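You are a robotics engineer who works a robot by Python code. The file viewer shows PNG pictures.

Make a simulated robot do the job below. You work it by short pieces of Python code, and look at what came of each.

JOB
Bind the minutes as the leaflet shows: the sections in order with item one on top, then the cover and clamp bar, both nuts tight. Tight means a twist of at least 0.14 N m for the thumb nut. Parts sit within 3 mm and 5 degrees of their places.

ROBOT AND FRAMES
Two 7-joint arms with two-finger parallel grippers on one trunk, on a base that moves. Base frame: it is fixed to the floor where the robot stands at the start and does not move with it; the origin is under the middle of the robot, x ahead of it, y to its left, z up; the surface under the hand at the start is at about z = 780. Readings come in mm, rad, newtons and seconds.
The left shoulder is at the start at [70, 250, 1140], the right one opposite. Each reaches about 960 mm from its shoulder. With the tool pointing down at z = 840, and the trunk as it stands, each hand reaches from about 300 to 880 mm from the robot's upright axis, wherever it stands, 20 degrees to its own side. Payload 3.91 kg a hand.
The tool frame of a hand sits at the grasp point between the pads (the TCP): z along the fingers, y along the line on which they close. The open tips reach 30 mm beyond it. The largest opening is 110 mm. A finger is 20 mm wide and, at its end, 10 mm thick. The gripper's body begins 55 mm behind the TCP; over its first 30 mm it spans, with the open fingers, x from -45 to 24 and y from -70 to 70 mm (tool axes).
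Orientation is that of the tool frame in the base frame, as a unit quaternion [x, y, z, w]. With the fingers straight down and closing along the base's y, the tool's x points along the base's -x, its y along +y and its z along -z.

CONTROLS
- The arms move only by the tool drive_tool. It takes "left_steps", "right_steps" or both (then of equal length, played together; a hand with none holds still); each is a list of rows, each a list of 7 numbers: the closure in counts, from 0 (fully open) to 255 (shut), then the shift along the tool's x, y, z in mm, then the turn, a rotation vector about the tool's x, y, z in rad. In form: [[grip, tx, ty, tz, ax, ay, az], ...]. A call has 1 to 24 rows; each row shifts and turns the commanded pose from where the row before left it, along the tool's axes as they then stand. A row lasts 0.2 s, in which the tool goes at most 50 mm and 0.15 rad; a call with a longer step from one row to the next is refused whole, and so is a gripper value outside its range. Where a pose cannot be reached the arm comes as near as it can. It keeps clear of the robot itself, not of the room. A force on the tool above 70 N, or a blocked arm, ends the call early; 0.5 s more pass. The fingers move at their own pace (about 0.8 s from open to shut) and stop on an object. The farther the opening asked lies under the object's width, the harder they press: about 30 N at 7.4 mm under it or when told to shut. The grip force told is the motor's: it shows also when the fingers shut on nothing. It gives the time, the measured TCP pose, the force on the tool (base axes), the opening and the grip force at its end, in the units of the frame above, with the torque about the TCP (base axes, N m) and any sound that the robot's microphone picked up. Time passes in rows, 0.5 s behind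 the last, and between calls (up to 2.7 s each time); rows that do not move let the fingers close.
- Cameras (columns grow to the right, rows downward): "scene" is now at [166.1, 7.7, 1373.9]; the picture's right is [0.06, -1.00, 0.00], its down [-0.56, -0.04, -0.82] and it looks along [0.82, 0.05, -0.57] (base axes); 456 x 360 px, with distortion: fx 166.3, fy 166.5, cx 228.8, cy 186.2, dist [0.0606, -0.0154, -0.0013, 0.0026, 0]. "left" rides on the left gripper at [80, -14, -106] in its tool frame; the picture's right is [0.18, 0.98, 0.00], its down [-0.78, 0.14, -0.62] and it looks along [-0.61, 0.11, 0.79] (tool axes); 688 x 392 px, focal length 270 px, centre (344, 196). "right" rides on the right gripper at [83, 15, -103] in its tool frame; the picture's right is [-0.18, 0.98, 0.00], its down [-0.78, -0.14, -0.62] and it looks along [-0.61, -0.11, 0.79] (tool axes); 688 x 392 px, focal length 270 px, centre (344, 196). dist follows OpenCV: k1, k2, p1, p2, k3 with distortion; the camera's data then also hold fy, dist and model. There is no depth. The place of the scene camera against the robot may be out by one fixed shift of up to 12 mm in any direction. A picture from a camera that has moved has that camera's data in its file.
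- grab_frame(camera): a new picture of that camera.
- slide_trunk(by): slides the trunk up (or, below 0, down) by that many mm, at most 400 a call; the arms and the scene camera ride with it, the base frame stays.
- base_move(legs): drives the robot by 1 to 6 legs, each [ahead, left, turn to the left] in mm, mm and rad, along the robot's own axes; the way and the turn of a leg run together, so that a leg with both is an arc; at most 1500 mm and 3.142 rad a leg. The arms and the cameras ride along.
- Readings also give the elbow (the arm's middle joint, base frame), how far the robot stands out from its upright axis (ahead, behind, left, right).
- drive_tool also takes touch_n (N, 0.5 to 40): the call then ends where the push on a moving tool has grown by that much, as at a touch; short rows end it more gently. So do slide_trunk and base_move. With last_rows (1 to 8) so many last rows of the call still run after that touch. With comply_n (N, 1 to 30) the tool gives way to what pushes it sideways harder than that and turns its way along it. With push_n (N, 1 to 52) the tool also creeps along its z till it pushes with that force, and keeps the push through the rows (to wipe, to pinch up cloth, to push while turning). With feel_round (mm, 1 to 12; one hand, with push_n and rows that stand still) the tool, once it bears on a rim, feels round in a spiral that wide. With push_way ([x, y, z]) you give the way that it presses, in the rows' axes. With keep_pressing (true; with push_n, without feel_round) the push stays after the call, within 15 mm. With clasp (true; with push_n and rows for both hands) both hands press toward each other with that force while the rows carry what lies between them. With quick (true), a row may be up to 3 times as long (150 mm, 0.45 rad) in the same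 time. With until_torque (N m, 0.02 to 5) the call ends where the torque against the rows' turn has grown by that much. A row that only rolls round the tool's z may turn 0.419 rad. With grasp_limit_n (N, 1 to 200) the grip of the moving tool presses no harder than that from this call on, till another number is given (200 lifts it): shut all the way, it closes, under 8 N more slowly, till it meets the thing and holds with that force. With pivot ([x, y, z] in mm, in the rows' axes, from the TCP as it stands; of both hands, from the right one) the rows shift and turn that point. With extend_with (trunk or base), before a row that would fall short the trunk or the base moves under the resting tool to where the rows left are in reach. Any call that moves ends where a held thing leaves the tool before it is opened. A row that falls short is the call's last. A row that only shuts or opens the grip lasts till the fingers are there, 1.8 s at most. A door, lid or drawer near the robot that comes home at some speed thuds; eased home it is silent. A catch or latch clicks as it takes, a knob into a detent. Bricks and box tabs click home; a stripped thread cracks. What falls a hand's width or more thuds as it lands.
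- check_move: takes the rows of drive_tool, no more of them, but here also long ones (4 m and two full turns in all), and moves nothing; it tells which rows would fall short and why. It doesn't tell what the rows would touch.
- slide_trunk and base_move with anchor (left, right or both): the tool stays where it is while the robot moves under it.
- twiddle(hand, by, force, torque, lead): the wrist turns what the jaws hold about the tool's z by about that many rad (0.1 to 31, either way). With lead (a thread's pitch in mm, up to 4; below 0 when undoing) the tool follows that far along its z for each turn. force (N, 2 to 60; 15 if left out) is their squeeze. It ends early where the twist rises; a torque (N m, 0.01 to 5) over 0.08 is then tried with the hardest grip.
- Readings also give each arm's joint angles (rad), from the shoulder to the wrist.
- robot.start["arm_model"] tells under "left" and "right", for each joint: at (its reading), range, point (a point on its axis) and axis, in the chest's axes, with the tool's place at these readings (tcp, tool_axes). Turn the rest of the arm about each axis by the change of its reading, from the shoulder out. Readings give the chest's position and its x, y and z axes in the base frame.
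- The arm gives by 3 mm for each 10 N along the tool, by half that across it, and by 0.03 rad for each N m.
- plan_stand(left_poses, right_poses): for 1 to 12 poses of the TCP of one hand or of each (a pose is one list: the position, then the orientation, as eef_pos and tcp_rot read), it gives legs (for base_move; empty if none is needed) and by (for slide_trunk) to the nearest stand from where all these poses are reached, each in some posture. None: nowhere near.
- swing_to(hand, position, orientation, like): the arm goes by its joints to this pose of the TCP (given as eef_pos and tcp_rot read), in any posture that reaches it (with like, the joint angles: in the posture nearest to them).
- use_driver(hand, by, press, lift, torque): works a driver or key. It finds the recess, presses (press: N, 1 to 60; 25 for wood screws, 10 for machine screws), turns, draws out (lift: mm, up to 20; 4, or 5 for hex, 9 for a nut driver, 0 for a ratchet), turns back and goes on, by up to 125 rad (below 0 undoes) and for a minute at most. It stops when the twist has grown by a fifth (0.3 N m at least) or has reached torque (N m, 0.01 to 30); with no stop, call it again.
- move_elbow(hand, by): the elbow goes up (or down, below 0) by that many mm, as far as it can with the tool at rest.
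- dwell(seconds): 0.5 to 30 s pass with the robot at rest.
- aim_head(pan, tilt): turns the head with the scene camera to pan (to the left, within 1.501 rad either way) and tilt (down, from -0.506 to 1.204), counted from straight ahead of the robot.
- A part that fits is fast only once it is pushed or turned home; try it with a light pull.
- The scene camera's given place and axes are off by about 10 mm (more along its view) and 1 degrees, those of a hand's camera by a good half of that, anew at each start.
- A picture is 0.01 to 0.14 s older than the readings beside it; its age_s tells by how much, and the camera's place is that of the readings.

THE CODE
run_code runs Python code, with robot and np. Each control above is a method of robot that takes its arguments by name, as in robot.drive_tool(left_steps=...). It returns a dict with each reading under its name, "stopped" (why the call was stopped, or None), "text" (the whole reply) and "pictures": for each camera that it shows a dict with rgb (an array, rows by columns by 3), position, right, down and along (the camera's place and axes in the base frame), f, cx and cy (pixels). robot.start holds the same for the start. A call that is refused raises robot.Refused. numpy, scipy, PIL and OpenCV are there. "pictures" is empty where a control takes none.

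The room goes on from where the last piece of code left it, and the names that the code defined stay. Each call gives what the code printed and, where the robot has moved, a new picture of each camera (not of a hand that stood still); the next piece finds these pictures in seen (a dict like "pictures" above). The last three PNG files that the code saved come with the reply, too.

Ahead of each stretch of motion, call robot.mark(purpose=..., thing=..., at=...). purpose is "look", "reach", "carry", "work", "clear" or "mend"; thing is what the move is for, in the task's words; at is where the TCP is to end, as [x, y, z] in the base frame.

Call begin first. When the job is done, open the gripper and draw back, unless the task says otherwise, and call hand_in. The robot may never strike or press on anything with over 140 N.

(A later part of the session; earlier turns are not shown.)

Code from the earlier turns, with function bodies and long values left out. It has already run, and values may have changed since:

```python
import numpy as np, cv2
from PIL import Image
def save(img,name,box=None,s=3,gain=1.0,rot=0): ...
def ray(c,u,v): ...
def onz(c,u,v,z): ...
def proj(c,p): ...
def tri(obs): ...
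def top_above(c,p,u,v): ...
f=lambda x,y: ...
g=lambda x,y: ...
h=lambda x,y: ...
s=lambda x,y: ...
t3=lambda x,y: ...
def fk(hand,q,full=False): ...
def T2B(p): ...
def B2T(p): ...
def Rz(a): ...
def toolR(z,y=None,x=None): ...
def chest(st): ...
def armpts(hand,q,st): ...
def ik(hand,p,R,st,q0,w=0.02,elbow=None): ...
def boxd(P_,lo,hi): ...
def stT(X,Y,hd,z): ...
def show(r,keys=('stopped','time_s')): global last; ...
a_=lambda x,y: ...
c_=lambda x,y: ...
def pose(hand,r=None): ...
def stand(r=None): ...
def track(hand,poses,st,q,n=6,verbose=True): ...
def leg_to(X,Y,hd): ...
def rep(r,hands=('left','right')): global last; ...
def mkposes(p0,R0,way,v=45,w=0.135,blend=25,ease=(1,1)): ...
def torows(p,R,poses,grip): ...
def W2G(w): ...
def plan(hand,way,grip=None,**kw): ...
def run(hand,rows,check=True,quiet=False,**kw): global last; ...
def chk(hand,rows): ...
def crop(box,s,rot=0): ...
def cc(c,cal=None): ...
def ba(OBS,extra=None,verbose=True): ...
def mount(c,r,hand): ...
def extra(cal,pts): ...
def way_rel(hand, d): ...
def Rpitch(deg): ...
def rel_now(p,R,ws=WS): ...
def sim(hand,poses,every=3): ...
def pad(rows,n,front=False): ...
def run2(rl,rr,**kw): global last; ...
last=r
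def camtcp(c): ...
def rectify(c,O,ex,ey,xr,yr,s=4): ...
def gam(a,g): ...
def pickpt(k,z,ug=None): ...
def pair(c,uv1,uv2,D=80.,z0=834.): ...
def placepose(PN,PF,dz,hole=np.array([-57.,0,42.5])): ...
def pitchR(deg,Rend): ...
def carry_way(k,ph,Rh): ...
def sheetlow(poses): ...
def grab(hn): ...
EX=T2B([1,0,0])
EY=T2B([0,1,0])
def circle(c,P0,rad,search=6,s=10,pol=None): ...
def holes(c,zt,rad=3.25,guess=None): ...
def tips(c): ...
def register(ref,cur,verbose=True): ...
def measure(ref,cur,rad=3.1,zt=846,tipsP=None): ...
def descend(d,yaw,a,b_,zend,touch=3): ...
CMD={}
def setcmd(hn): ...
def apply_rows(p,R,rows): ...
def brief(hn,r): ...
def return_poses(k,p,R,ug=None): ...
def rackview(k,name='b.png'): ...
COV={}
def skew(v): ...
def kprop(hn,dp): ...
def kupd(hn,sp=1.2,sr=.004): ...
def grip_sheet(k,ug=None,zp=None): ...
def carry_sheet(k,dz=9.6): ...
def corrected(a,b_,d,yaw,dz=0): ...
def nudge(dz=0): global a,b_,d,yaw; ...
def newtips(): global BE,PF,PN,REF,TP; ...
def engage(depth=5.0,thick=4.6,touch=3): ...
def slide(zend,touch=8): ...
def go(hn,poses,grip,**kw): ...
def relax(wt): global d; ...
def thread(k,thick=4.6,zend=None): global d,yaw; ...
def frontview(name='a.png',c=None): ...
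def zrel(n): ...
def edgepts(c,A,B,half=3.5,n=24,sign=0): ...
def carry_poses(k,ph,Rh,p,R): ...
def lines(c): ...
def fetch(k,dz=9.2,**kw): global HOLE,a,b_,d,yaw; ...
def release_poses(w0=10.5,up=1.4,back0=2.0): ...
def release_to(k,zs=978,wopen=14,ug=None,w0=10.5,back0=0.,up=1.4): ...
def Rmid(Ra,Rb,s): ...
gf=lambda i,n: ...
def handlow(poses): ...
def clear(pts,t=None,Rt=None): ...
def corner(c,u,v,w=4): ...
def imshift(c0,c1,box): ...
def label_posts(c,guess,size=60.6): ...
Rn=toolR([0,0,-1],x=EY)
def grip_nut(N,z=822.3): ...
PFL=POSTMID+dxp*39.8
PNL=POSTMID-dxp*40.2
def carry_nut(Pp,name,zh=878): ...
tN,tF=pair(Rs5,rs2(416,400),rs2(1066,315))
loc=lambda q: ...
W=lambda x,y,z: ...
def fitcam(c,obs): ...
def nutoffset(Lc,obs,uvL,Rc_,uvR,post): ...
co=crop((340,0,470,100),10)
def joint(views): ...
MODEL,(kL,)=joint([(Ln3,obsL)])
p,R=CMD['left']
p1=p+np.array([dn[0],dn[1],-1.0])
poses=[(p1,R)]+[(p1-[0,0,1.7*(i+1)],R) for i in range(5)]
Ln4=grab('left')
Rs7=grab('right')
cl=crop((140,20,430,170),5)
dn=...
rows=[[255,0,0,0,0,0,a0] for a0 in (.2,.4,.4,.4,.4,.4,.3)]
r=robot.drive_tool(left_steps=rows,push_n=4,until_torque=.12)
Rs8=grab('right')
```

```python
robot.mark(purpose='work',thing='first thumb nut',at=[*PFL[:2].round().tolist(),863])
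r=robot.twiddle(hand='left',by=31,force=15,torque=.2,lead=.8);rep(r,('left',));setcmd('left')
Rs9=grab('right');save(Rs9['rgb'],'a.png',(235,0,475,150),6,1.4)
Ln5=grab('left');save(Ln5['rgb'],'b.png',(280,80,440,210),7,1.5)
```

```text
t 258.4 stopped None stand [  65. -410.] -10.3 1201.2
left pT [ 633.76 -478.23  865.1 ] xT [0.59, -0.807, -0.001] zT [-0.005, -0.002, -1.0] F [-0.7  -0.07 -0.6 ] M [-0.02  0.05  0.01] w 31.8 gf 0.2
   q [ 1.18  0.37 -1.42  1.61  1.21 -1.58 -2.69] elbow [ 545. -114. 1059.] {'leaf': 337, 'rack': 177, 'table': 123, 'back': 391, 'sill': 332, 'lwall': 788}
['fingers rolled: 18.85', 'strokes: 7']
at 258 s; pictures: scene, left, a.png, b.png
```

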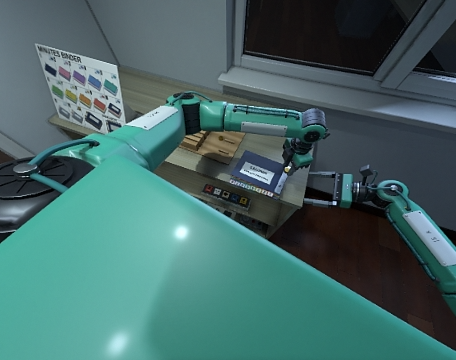

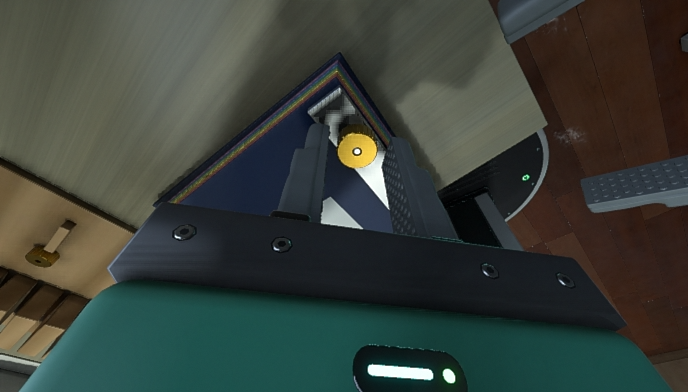

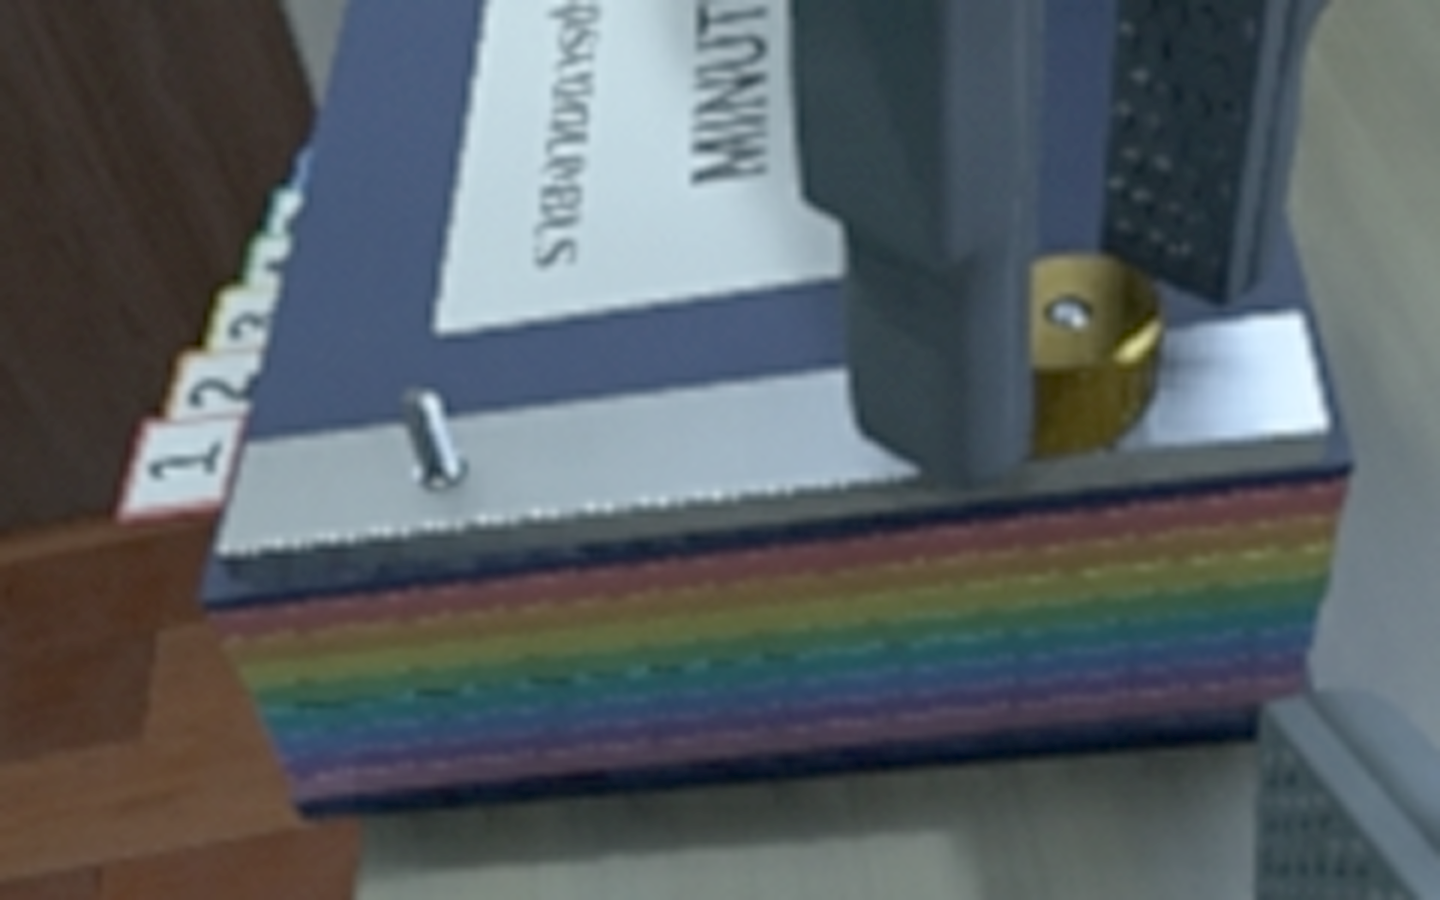

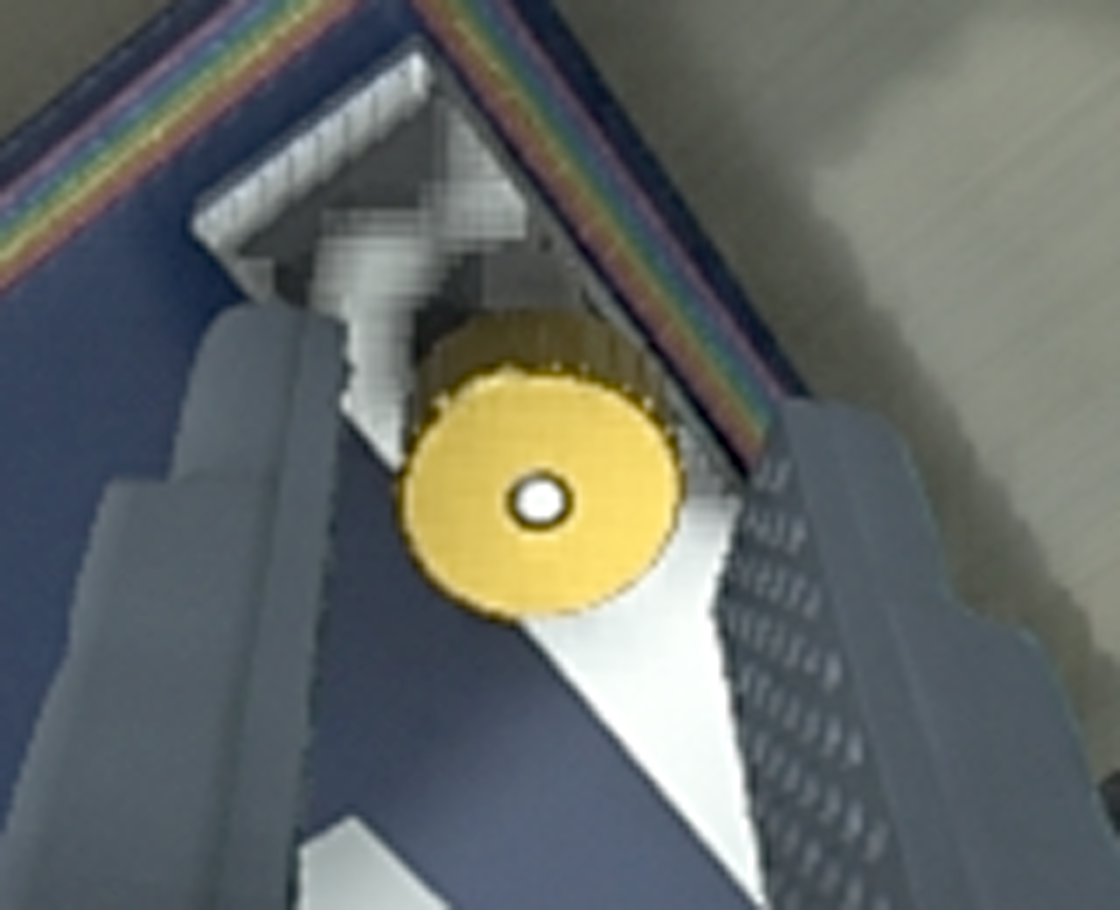

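```python
print(r['text']);print([k for k in r if not k.startswith(('left','right'))])
A=np.hstack([cv2.resize(c['rgb'][35:95,385:445],None,fx=11,fy=11,interpolation=cv2.INTER_CUBIC) for c in (Rs8,Rs9)])
Image.fromarray(gam(A,1.4)).save('a.png')
print(imshift(Rs8,Rs9,(425,74,462,112)))
```

```text
time_s: 258.4
left_eef_pos: [583.6, -538.3, 865.1]
left_tcp_rot: [0.868, -0.496, -0.002, 0.002]
left_force: [-0.7, 0.0, -0.6]
left_mean force: [-0.25, -0.03, 0.19]
left_ft_torque: [-0.02, 0.05, 0.01]
left_grip_width: 31.8
left_finger_force: 0.2
left_joint angles: [1.18, 0.374, -1.422, 1.611, 1.21, -1.581, -2.691]
left_elbow: [531.5, -166.7, 1059.0]
right_eef_pos: [519.3, -640.1, 855.0]
right_tcp_rot: [0.615, 0.557, 0.413, -0.376]
right_force: [-0.7, -0.1, 0.6]
right_mean force: [-0.23, -0.09, 0.02]
right_ft_torque: [0.01, -0.02, -0.01]
right_grip_width: 109.9
right_finger_force: 0.1
right_joint angles: [0.681, 0.674, -0.986, 1.593, -1.08, 1.049, -1.391]
right_elbow: [160.5, -959.7, 959.0]
trunk travel left (down, up): [-637.0, 303.0]
robot x, y, heading: [23.8, -414.7, -0.279]
stands out: [669.0, 290.0, 449.0, 574.0]
chest position: [26.2, -416.6, 1201.2]
chest axes: [[0.9612, -0.276, -0.004], [0.276, 0.9612, 0.0006], [0.0037, -0.0017, 1.0]]
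head pan, tilt: [0.548, 1.049]
fingers rolled: 18.85
strokes: 7
['stopped', 'text', 'time_s', 'trunk travel left (down, up)', 'robot x, y, heading', 'stands out', 'chest position', 'chest axes', 'head pan, tilt', 'fingers rolled', 'strokes', 'pictures']
(array([-0.26,  0.28], dtype=float32), 0.9801391190326236)
at 258 s; pictures: a.png
```

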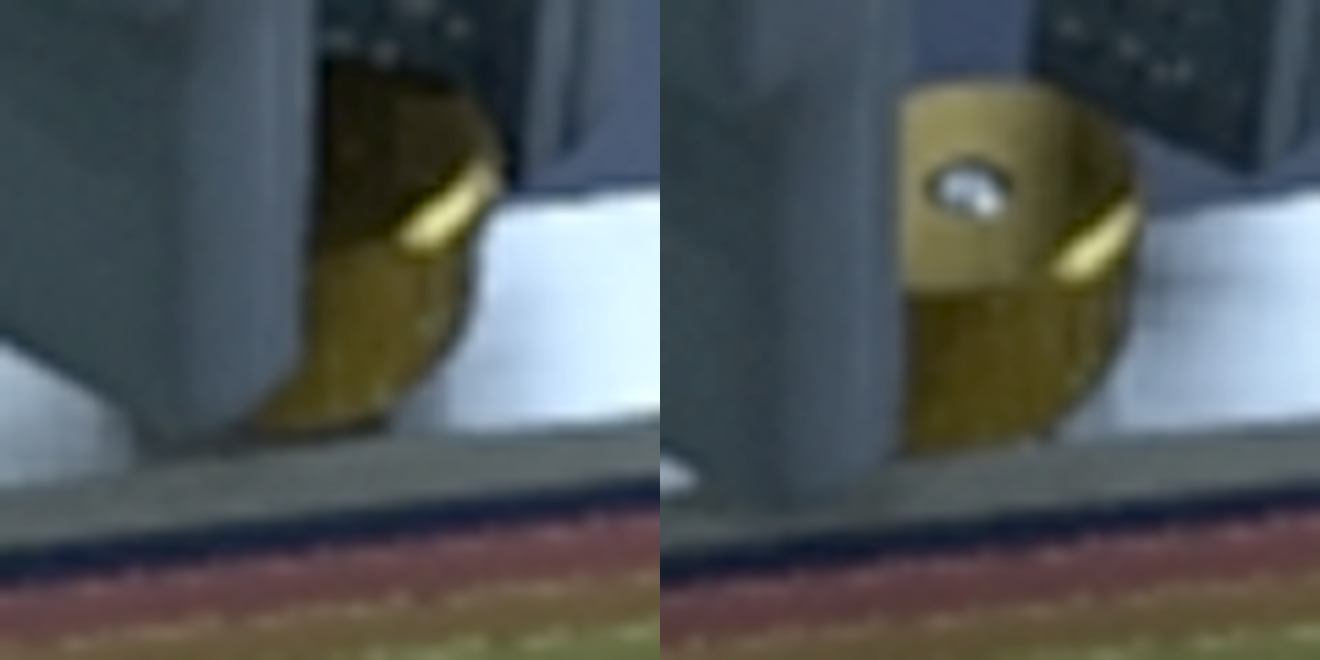

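```python
r=robot.twiddle(hand='left',by=15,force=15,torque=.2,lead=.8);rep(r,('left',));setcmd('left')
Rs10=grab('right');save(Rs10['rgb'],'a.png',(235,0,475,150),6,1.4)
Ln6=grab('left');save(Ln6['rgb'],'b.png',(280,80,440,210),7,1.5)
```

```text
t 327.5 stopped None stand [  65. -410.] -10.3 1199.7
left pT [ 634.09 -478.5   863.1 ] xT [0.974, -0.227, -0.006] zT [-0.006, -0.002, -1.0] F [0.1  1.01 0.6 ] M [-0.01 -0.   -0.03] w 31.9 gf 0.0
   q [ 1.07  0.35 -1.28  1.61  1.11 -1.68 -2.02] elbow [ 531. -121. 1023.] {'leaf': 340, 'rack': 149, 'table': 122, 'back': 359, 'sill': 300, 'lwall': 794}
['fingers rolled: 14.992', 'strokes: 8']
at 328 s; pictures: scene, left, a.png, b.png
```

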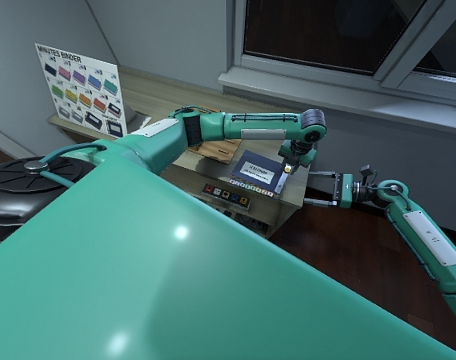

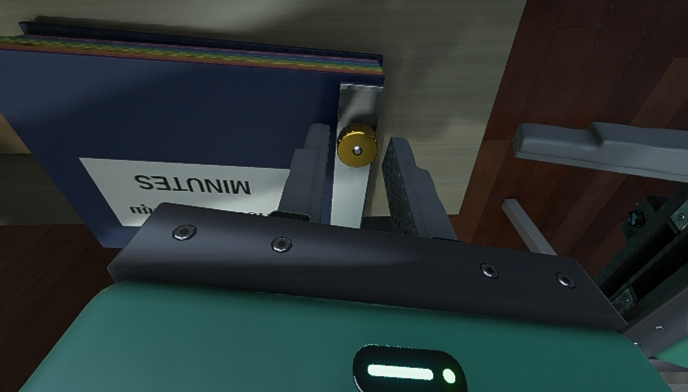

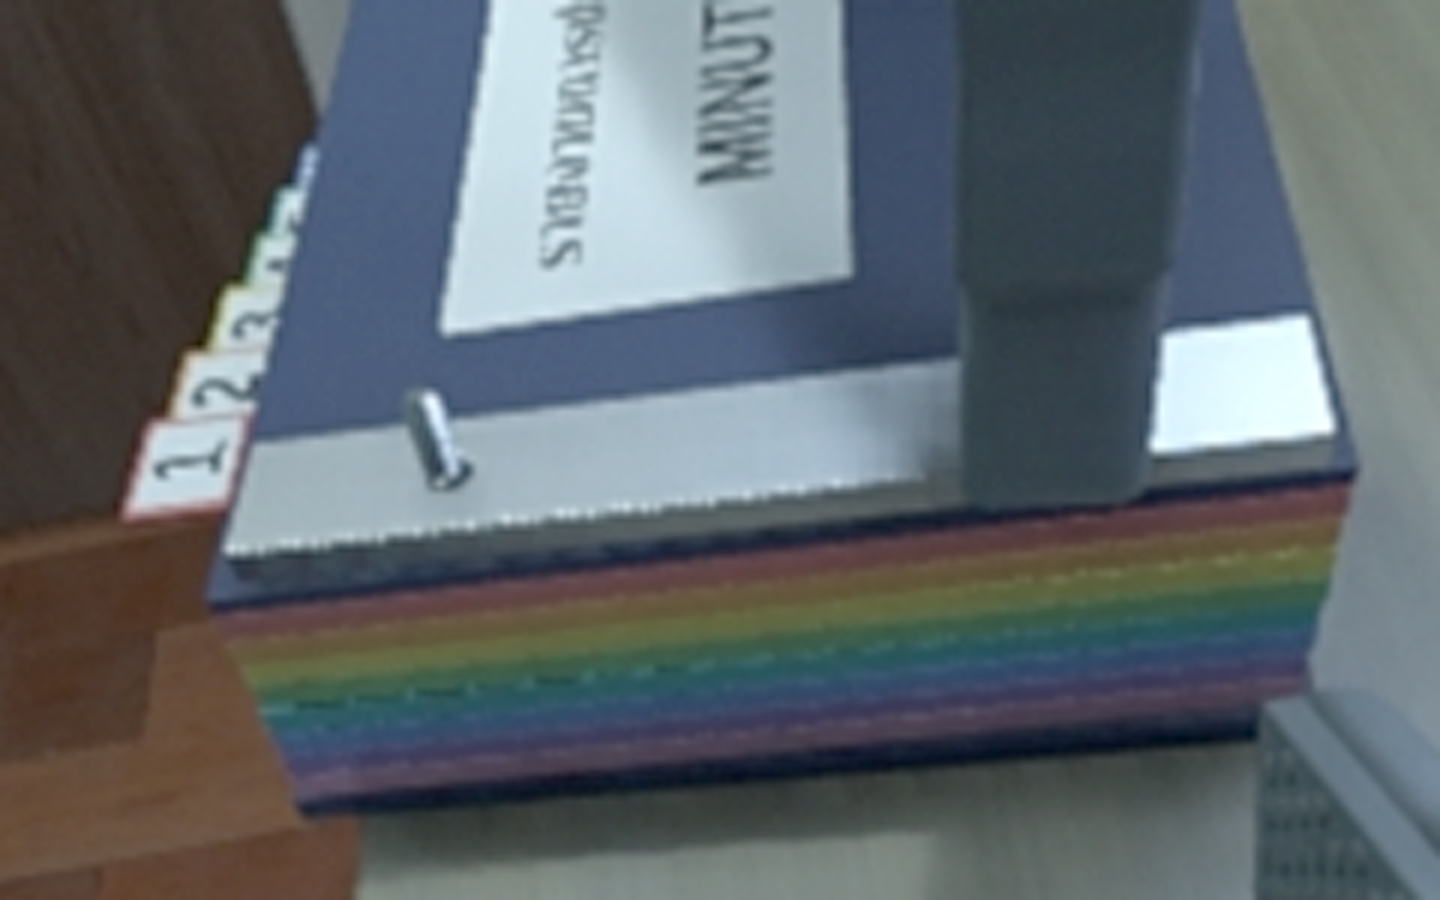

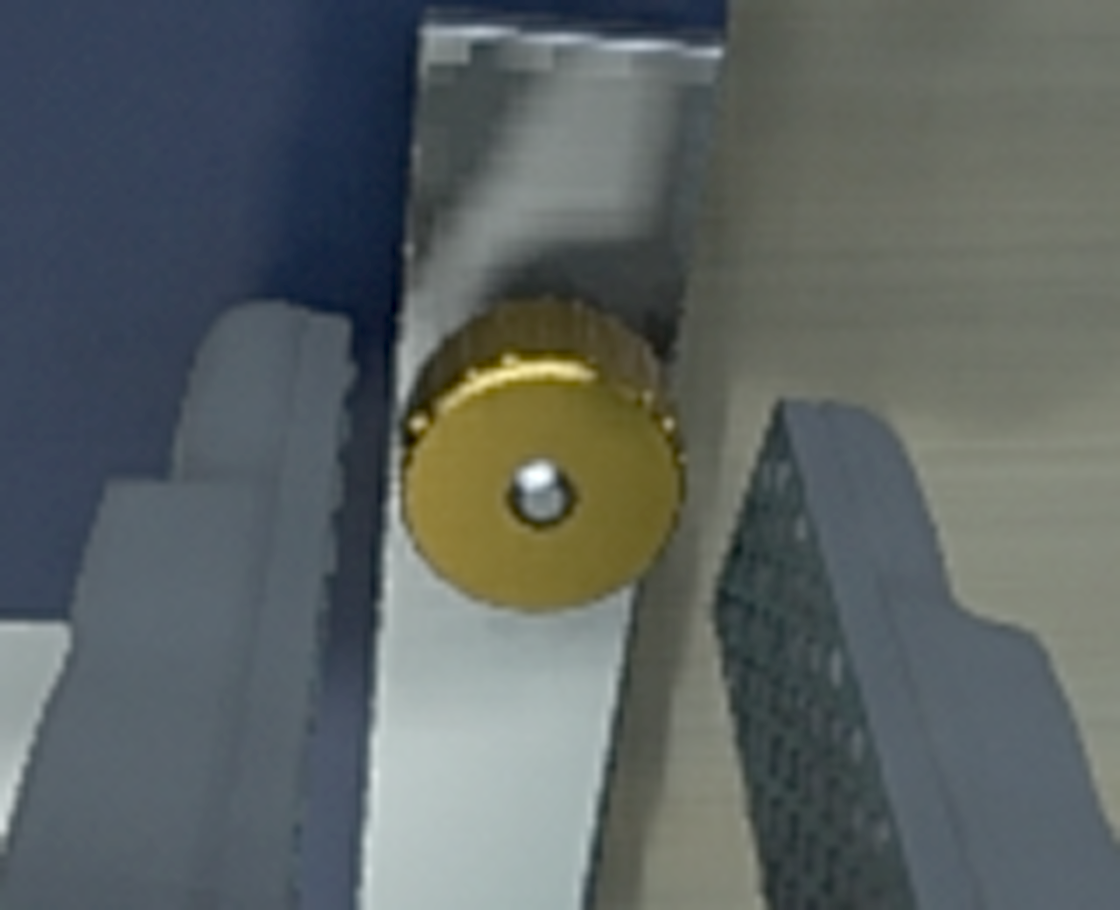

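```python
print([l for l in last['text'].split('\n') if 'allow' in l])
r=robot.drive_tool(left_steps=[[255,0,0,0,0,0,0]]);rep(r,('left',))
r=robot.drive_tool(left_steps=[[255,0,0,0,0,0,.06]]*14,until_torque=.17);rep(r,('left',));setcmd('left')
Rs11=grab('right');save(Rs11['rgb'],'a.png',(235,0,475,150),6,1.4)
Ln7=grab('left');save(Ln7['rgb'],'b.png',(320,110,400,185),12,1.5)
```

```text
[]
t 328.1 stopped None stand [  65. -410.] -10.3 1199.7
left pT [ 633.89 -478.52  863.2 ] xT [0.974, -0.227, -0.008] zT [-0.008, 0.001, -1.0] F [0.47 0.35 0.6 ] M [-0.02 -0.02 -0.02] w 20.7 gf 30.3
   q [ 1.07  0.35 -1.28  1.61  1.11 -1.68 -2.02] elbow [ 531. -121. 1023.] {'leaf': 340, 'rack': 149, 'table': 122, 'back': 359, 'sill': 300, 'lwall': 794}
["left joints allow a turn about the tool's z of: [1.047, -5.236]"]
t 329.7 stopped stopped in row 6 (left hand): the torque grew by the amount asked; the commanded pose is now the measured one stand [  65. -410.] -10.3 1199.7
left pT [ 633.86 -478.22  863.1 ] xT [0.89, -0.456, -0.002] zT [-0.005, -0.005, -1.0] F [ 1.06  0.51 -0.5 ] M [ 0.05 -0.06 -0.02] w 19.4 gf 29.6
   q [ 1.09  0.36 -1.31  1.61  1.13 -1.66 -2.26] elbow [ 535. -120. 1030.] {'leaf': 338, 'rack': 154, 'table': 121, 'back': 366, 'sill': 307, 'lwall': 792}
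["left joints allow a turn about the tool's z of: [0.698, -5.585]", 'stopped in row 6 (left hand): the torque grew by the amount asked; the commanded pose is now the measured one']
at 330 s; pictures: scene, left, a.png, b.png
```

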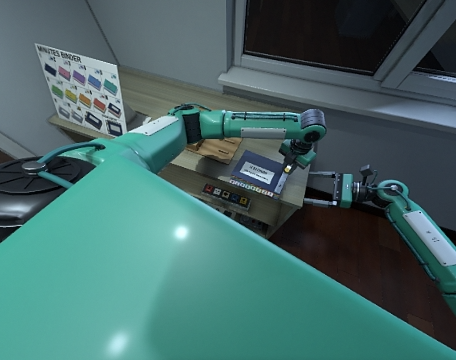

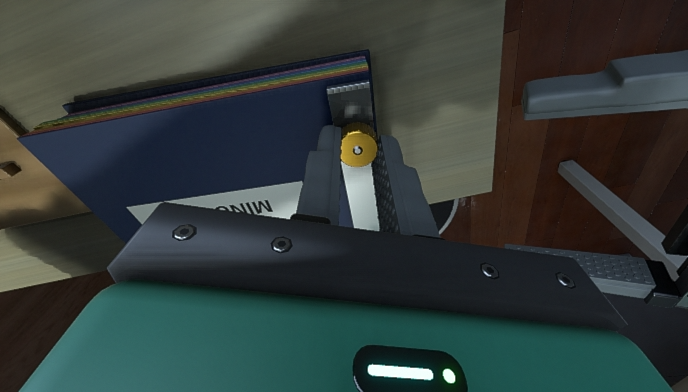

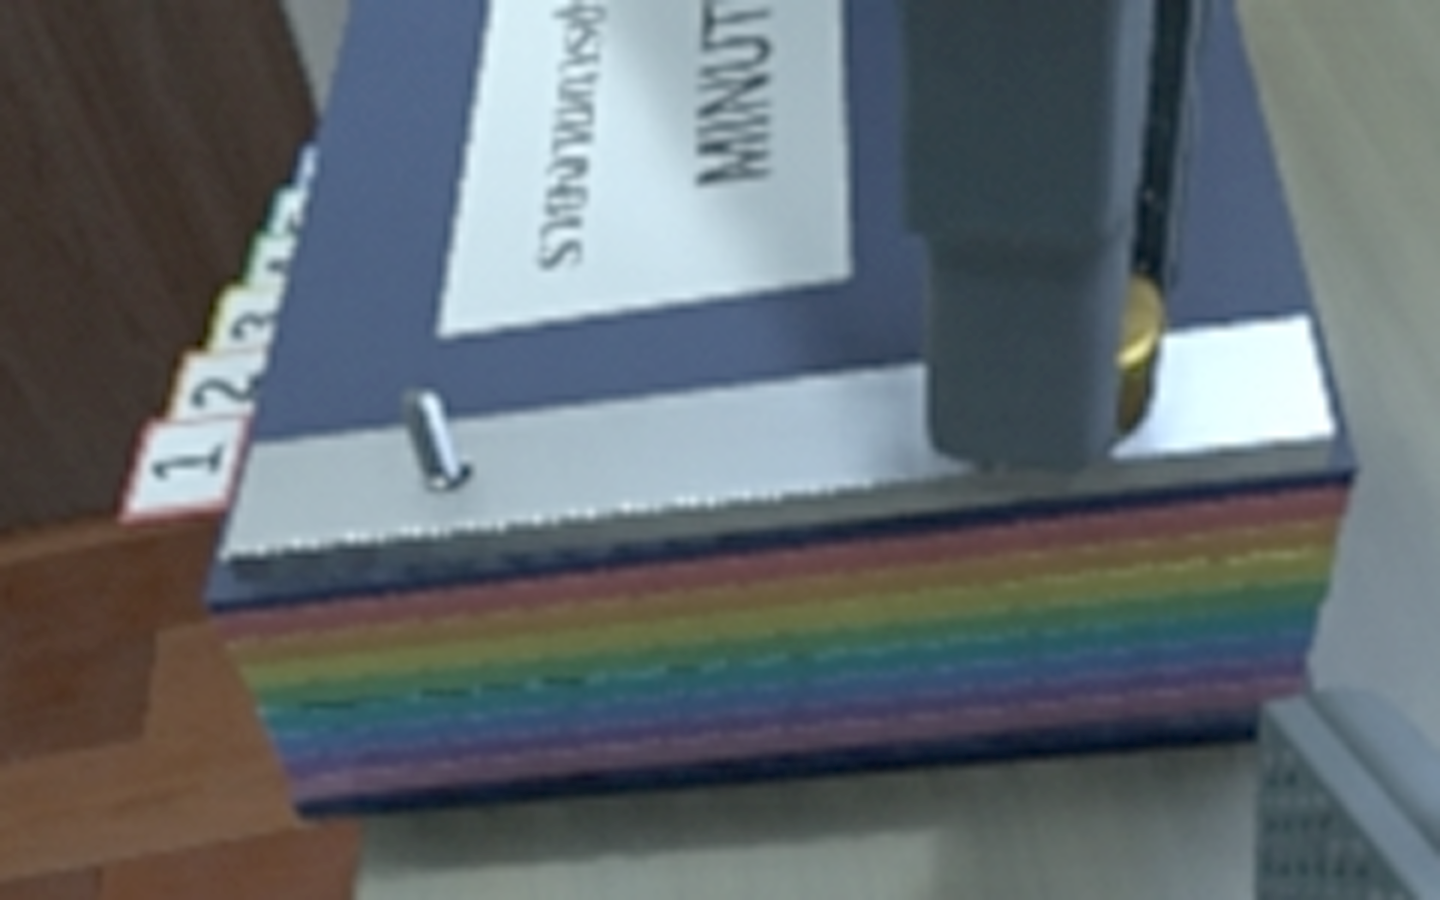

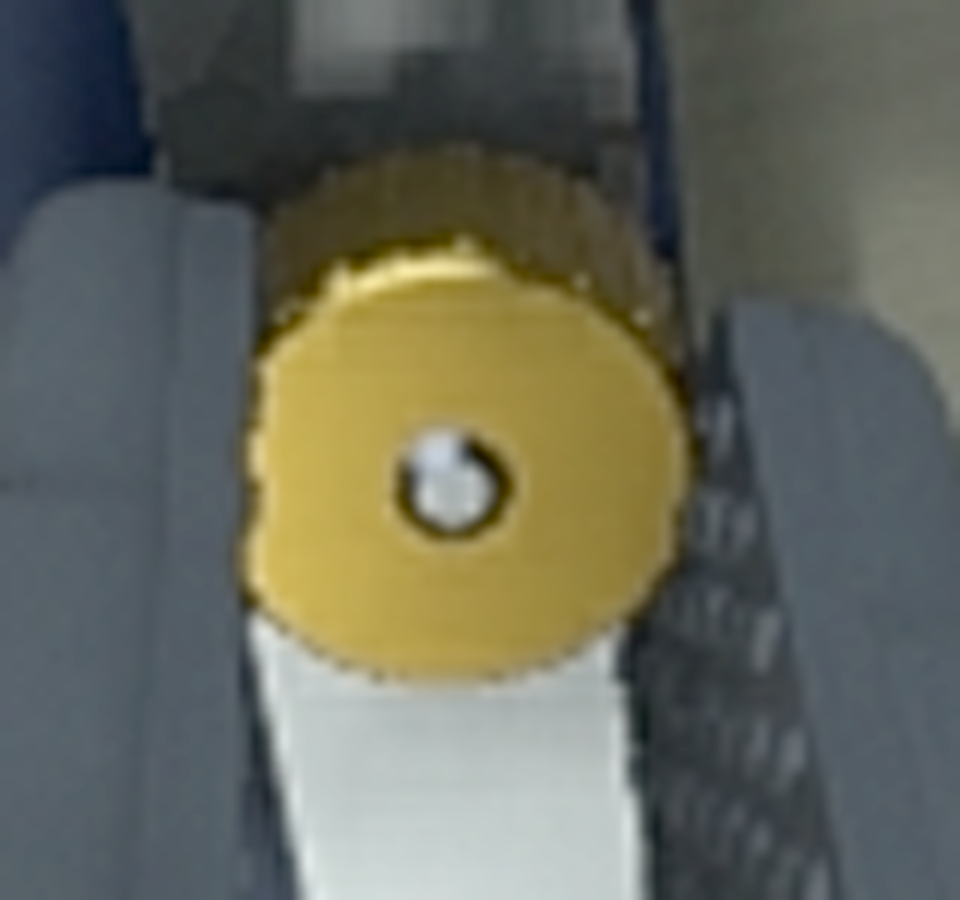

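```python
def snug(target=.2,step=.05,nmax=8):
    for i in range(nmax):
        r=robot.drive_tool(left_steps=[[255,0,0,0,0,0,step/2]]*2,until_torque=.3);global last;last=r
        p,R=pose('left',r);M=r['left_ft_torque'][2]
        print(i,'Mz',M,'q7',r['left_joint angles'][6],'yaw %.3f'%np.arctan2(R[1,0],R[0,0]),'w',r['left_grip_width'],r['stopped'],[l for l in r['text'].split('\n') if 'sound' in l or 'crack' in l])
        if M>=target or r['stopped']: break
    setcmd('left');return r
r=snug()
```

```text
0 Mz 0.03 q7 -2.283 yaw -0.599 w 19.7 stopped in row 2 (left hand): the torque grew by the amount asked; the commanded pose is now the measured one []
at 331 s; pictures: scene
```

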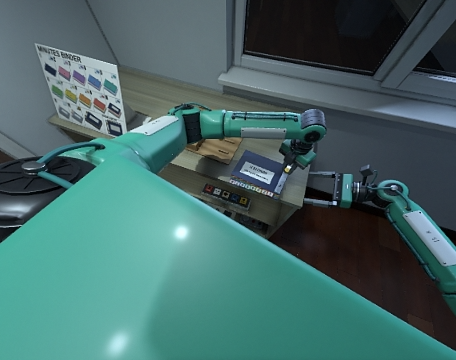

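```python
COV['left']=np.diag([1.2**2]*3+[.004**2]*3)
p,R=CMD['left'];N2=T2B([741.7,-143,0])
poses=[(p,R),(p+[0,0,14],R)]+mkposes(p+[0,0,14],R,[(p+[0,0,36],R),(N2+T2B([0,-8,892]),Rn),(N2+[0,0,864],Rn)],v=45,w=.148,blend=22,ease=(0,1))+[(N2+[0,0,856],Rn),(N2+[0,0,851],Rn)]
print([B2T(a_).round().tolist() for a_,_ in poses]);t=robot.check_move(left_steps=torows(p,R,poses,W2G(36)))['text'];print(len(poses),t);assert 'every row is in reach' in t
robot.mark(purpose='reach',thing='second thumb nut',at=(N2+[0,0,822]).round().tolist())
r=go('left',poses,W2G(36),sp=1.6)
Ln=grab('left');Rs12=grab('right')
save(Rs12['rgb'],'a.png',(235,0,475,150),6,1.4)
im=gam(rectify(cc(Ln),np.array([*N2[:2],798]),EX,-EY,(-30,30),(-30,30),10),1.6).copy()
pc,Rc=camtcp(Ln);print(B2T(pc));cv2.drawMarker(im,(300,300),(255,0,0),cv2.MARKER_CROSS,30,1);Image.fromarray(im).save('b.png')
```

```text
[[634.0, -478.0, 863.0], [634.0, -478.0, 877.0], [639.0, -462.0, 899.0], [646.0, -440.0, 898.0], [654.0, -417.0, 898.0], [661.0, -394.0, 897.0], [669.0, -371.0, 897.0], [676.0, -348.0, 896.0], [684.0, -326.0, 896.0], [692.0, -303.0, 895.0], [699.0, -280.0, 895.0], [707.0, -257.0, 894.0], [714.0, -234.0, 894.0], [722.0, -212.0, 893.0], [729.0, -189.0, 893.0], [737.0, -166.0, 892.0], [742.0, -148.0, 881.0], [742.0, -143.0, 864.0], [742.0, -143.0, 856.0], [742.0, -143.0, 851.0]]
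20 every row is in reach
t 336.0 left [ 744.3 -143.4  852.2] err [ 2.6 -0.4  1.2] [-4.  1. -3.] F [-0.3  0.2  0.3] M [-0.01 -0.03  0.  ] w 35.3 0.0 elb [ 438.   79. 1035.] rack 82 tbl 111 | stop: None
[ 744.15 -143.37  852.69]
at 336 s; pictures: scene, left, a.png, b.png
```

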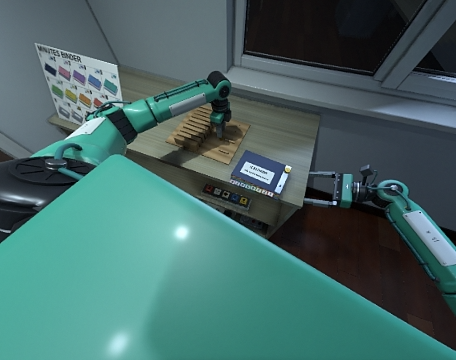

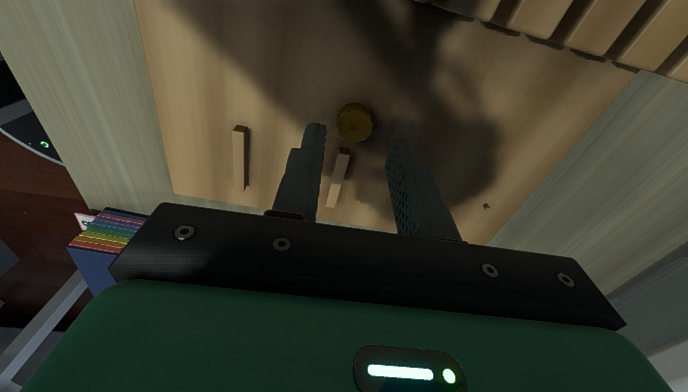

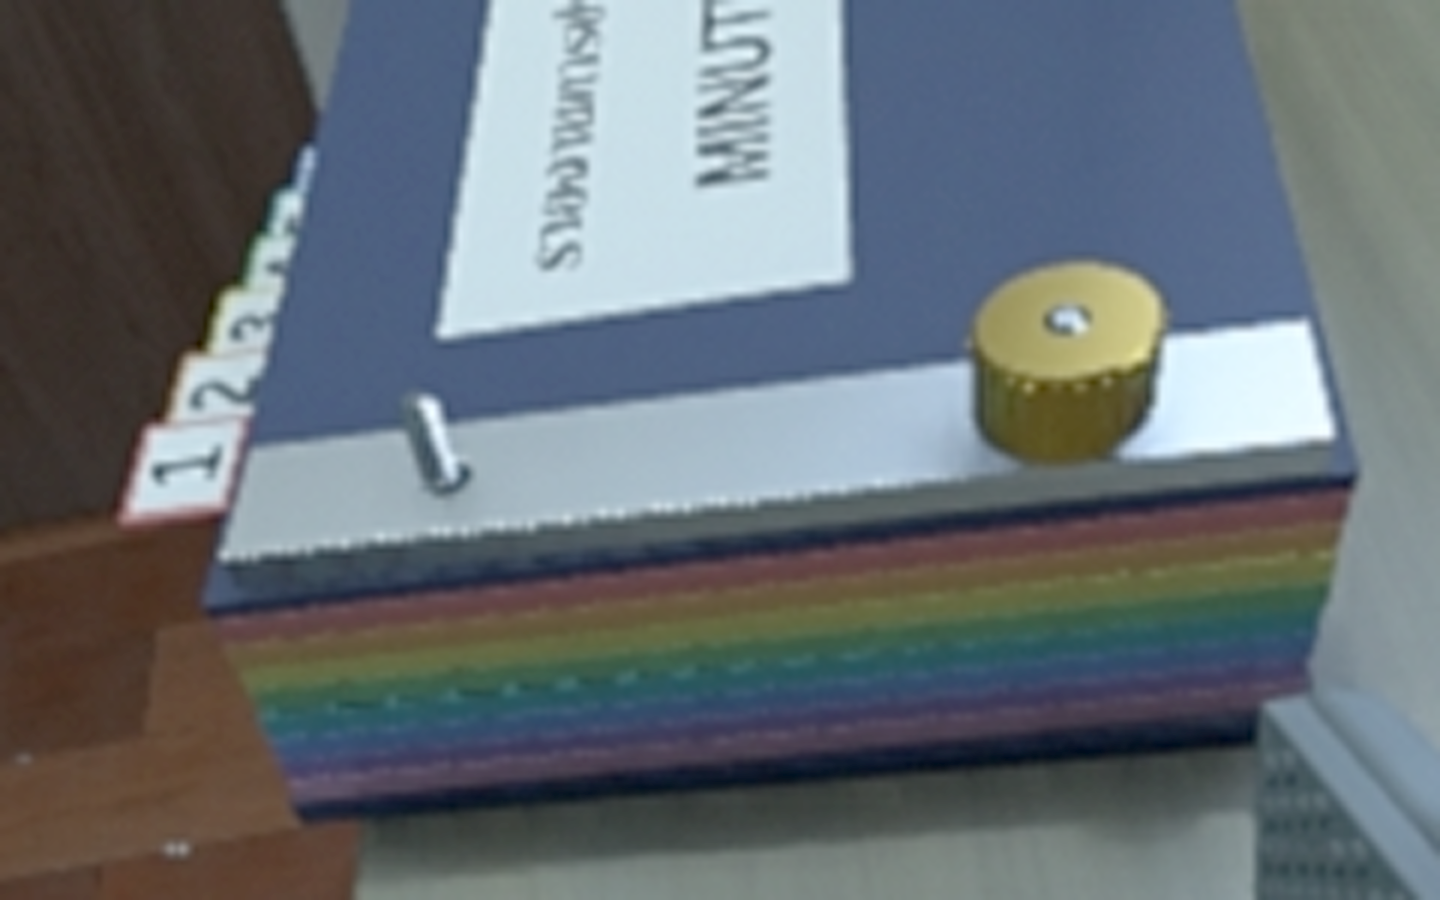

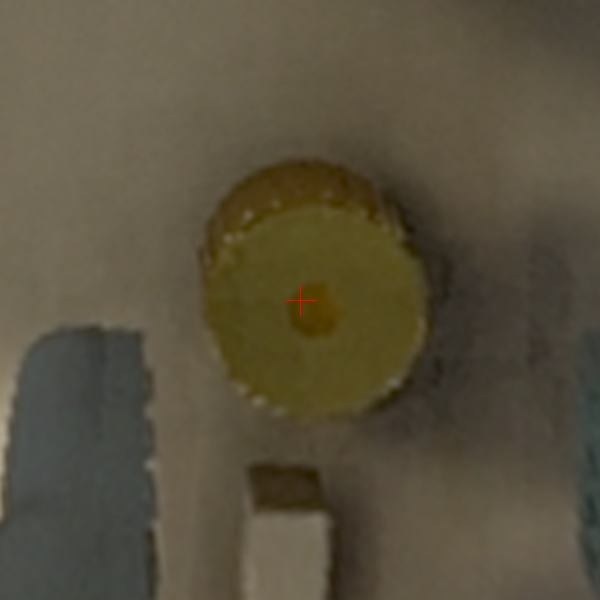

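```python
print(CMD['left'])
print(PNL, PFL, B2T(PNL), B2T(PFL))
print(MODEL)
```

```text
(array([ 725.53, -215.83,  851.19]), array([[ 0.1 ,  0.99, -0.  ],
       [ 0.99, -0.1 , -0.  ],
       [-0.  , -0.  , -1.  ]]))
[ 505.2  -519.65  854.96] [ 583.21 -537.39  854.96] [ 553.91 -467.38  854.96] [ 633.28 -477.36  854.96]
{'ni': array([ 478.79, -499.12,  826.51]), 'no': array([ 473.75, -520.75,  826.51]), 'fi': array([ 615.13, -530.92,  826.51]), 'fo': array([ 610.09, -552.55,  826.51]), 'hN': array([ 505.49, -516.75,  826.51]), 'hF': array([ 583.4 , -534.92,  826.51]), 'tN': array([ 505.82, -517.27,  837.86]), 'tF': array([ 583.82, -535.05,  837.86]), 'labF': array([ 566.38, -490.64,  822.04]), 'labN': array([ 506.67, -478.71,  822.04])}
at 336 s; pictures: none, as the robot has not moved
```

```python
L=grab('left');Rr=grab('right');S=grab('scene')
save(L['rgb'],'a.png',None,2);save(Rr['rgb'],'b.png',None,2);save(S['rgb'],'c.png',None,2)
for z in (790,795,800,810,820):print(z,proj(cc(L),T2B([742.2,-143.7,z])))
```

```text
790 [352.14 120.33]
795 [352.27 123.7 ]
800 [352.41 127.23]
810 [352.69 134.8 ]
820 [353.01 143.14]
at 336 s; pictures: a.png, b.png, c.png
```

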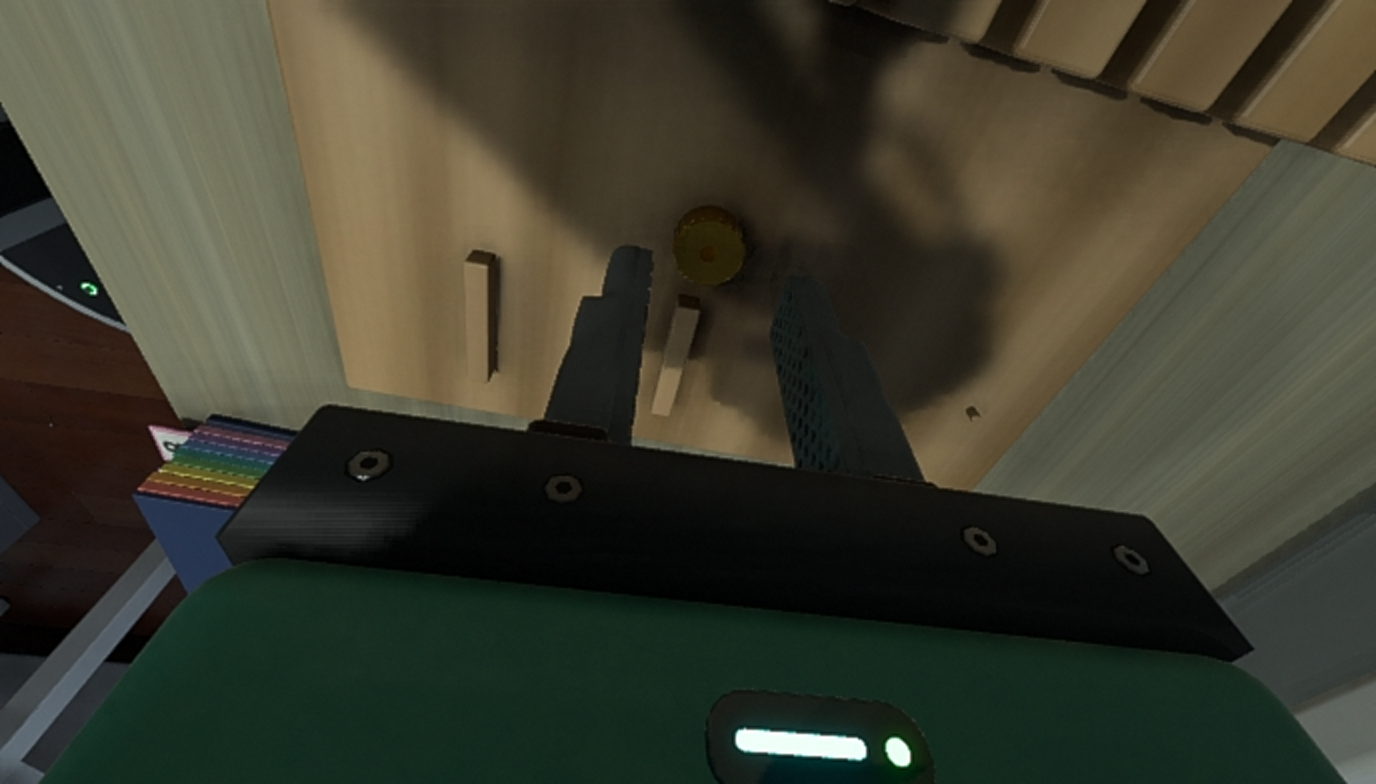

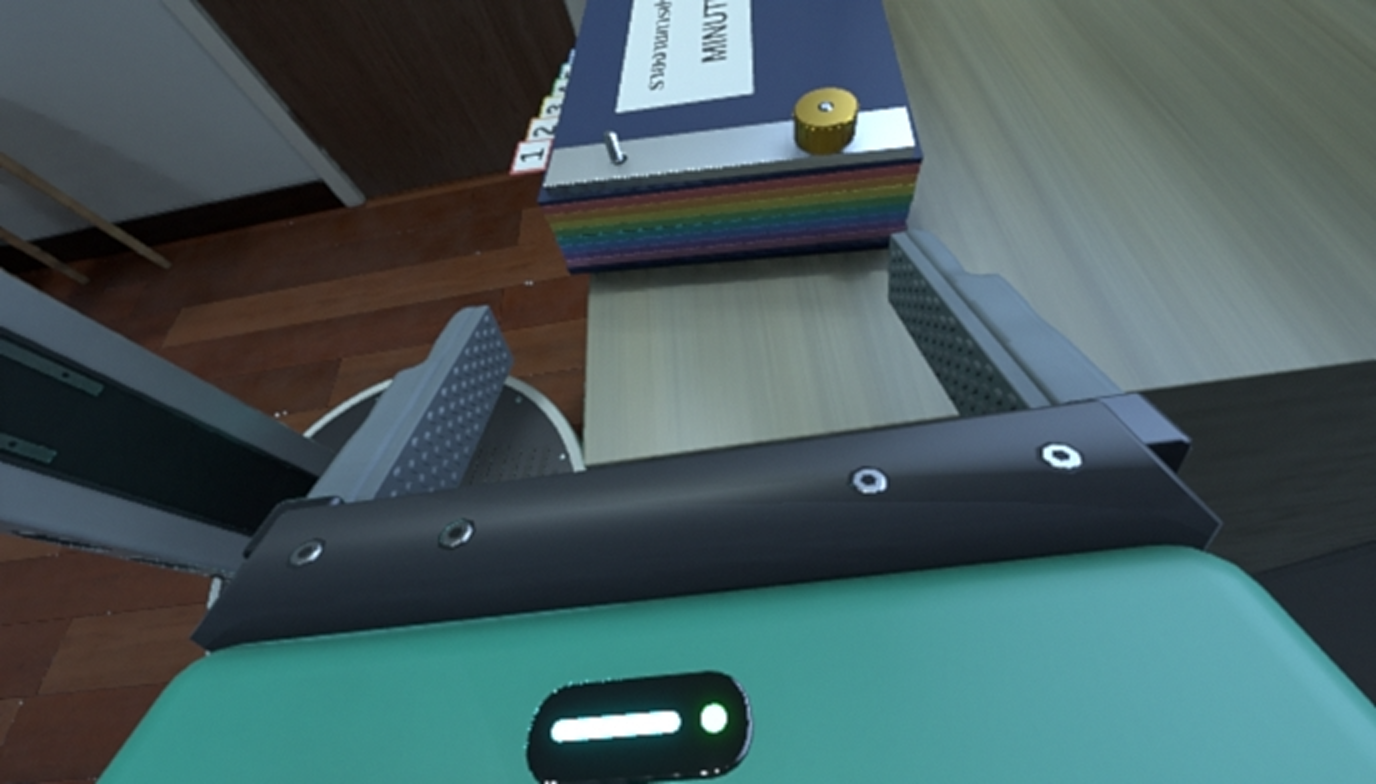

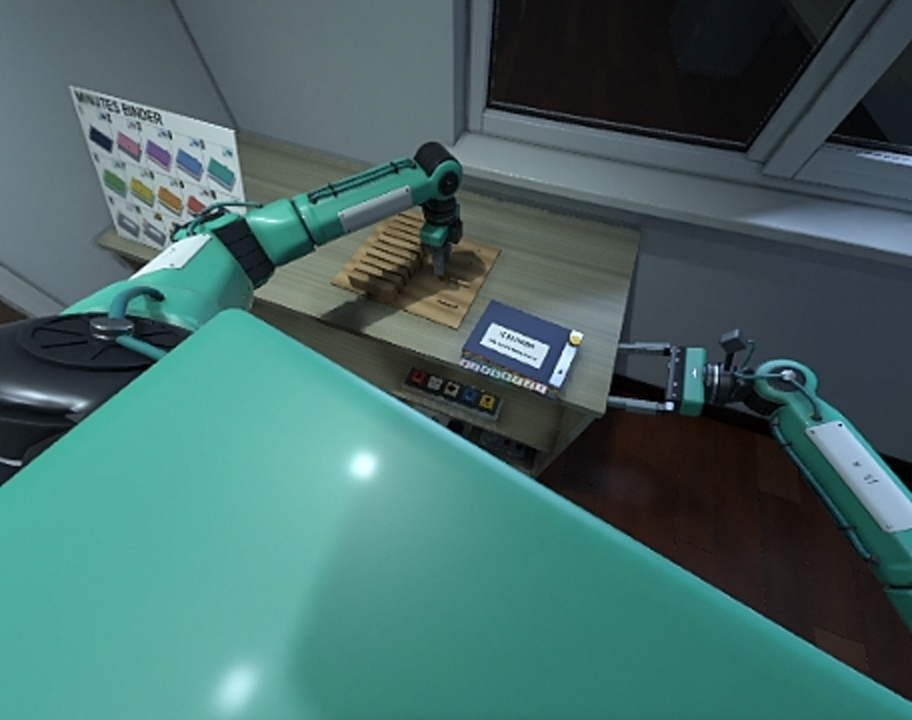

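```python
box=(320,90,390,160);save(L['rgb'],'a.png',box,12,1.8)
print(pose('left'), B2T(pose('left')[0]))
for z in (798,800,802):print(z,B2T(onz(cc(L),353.7,126.5,z)))
```

```text
(array([ 726.6, -216. ,  852.2]), array([[ 0.1 ,  0.99, -0.  ],
       [ 0.99, -0.1 , -0.  ],
       [-0.  , -0.  , -1.  ]])) [ 744.34 -143.42  852.2 ]
798 [ 743.12 -144.    798.  ]
800 [ 742.88 -143.08  800.  ]
802 [ 742.65 -142.17  802.  ]
at 336 s; pictures: a.png
```

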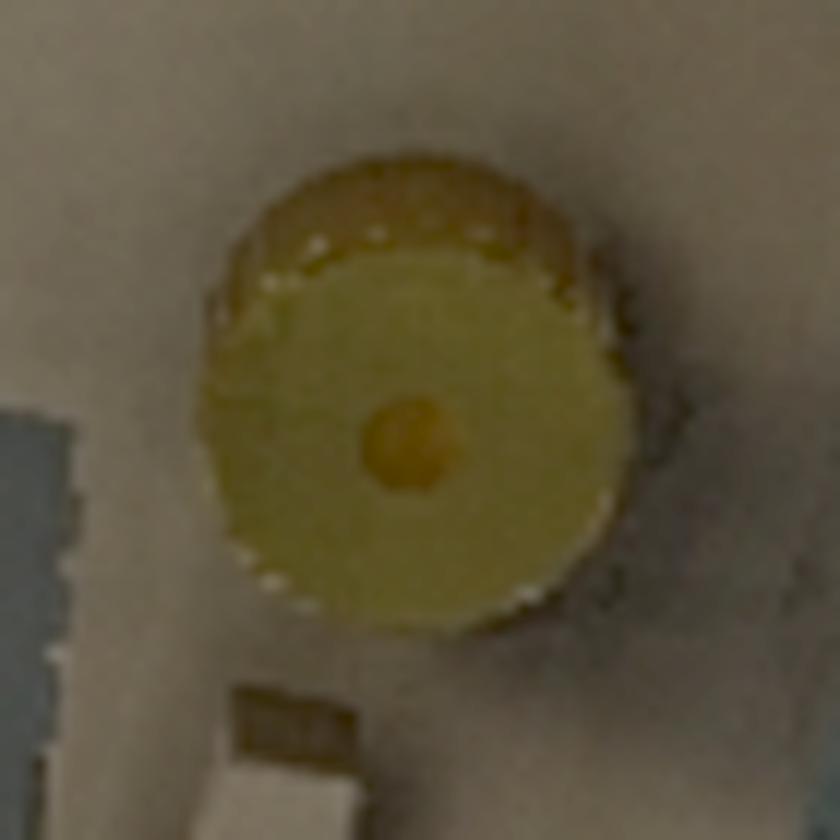

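```python
N2=T2B([742.6,-143.7,822.3])
robot.mark(purpose='reach',thing='second thumb nut',at=N2.round().tolist())
r=grip_nut(N2)
print(r['text'][:1500]);print(B2T(pose('left')[0]))
L=grab('left');save(L['rgb'],'a.png',(290,90,430,210),7,1.8)
```

```text
t 337.6 left [ 744.8 -144.8  821.8] err [ 2.2 -1.1 -0.5] [-1. -1.  1.] F [0.4 0.  0. ] M [0.02 0.01 0.02] w 19.6 30.3 elb [ 439.   72. 1024.] rack 59 tbl 80 | stop: None
time_s: 337.6
left_eef_pos: [726.9, -217.4, 821.8]
left_tcp_rot: [0.741, 0.672, 0.0, 0.001]
left_force: [0.4, 0.0, 0.0]
left_ft_torque: [0.02, 0.01, 0.02]
left_grip_width: 19.6
left_finger_force: 30.3
left_joint angles: [0.833, 0.852, -0.93, 1.491, 1.108, -1.569, -0.904]
left_elbow: [444.1, 28.2, 1024.2]
right_eef_pos: [518.7, -638.8, 854.4]
right_tcp_rot: [0.615, 0.557, 0.413, -0.375]
right_force: [0.0, 1.0, 1.0]
right_ft_torque: [0.04, -0.02, -0.03]
right_grip_width: 109.9
right_finger_force: 0.1
right_joint angles: [0.681, 0.674, -0.986, 1.593, -1.08, 1.049, -1.389]
right_elbow: [160.5, -959.7, 959.0]
left joints allow a turn about the tool's z of: [2.094, -4.363]
trunk travel left (down, up): [-636.0, 304.0]
robot x, y, heading: [23.8, -414.7, -0.279]
stands out: [681.0, 290.0, 625.0, 573.0]
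chest position: [26.8, -416.4, 1200.0]
chest axes: [[0.9612, -0.276, -0.0037], [0.276, 0.9612, -0.0005], [0.0037, -0.0006, 1.0]]
head pan, tilt: [0.548, 1.049]
[ 744.77 -144.78  821.8 ]
at 338 s; pictures: scene, left, a.png
```

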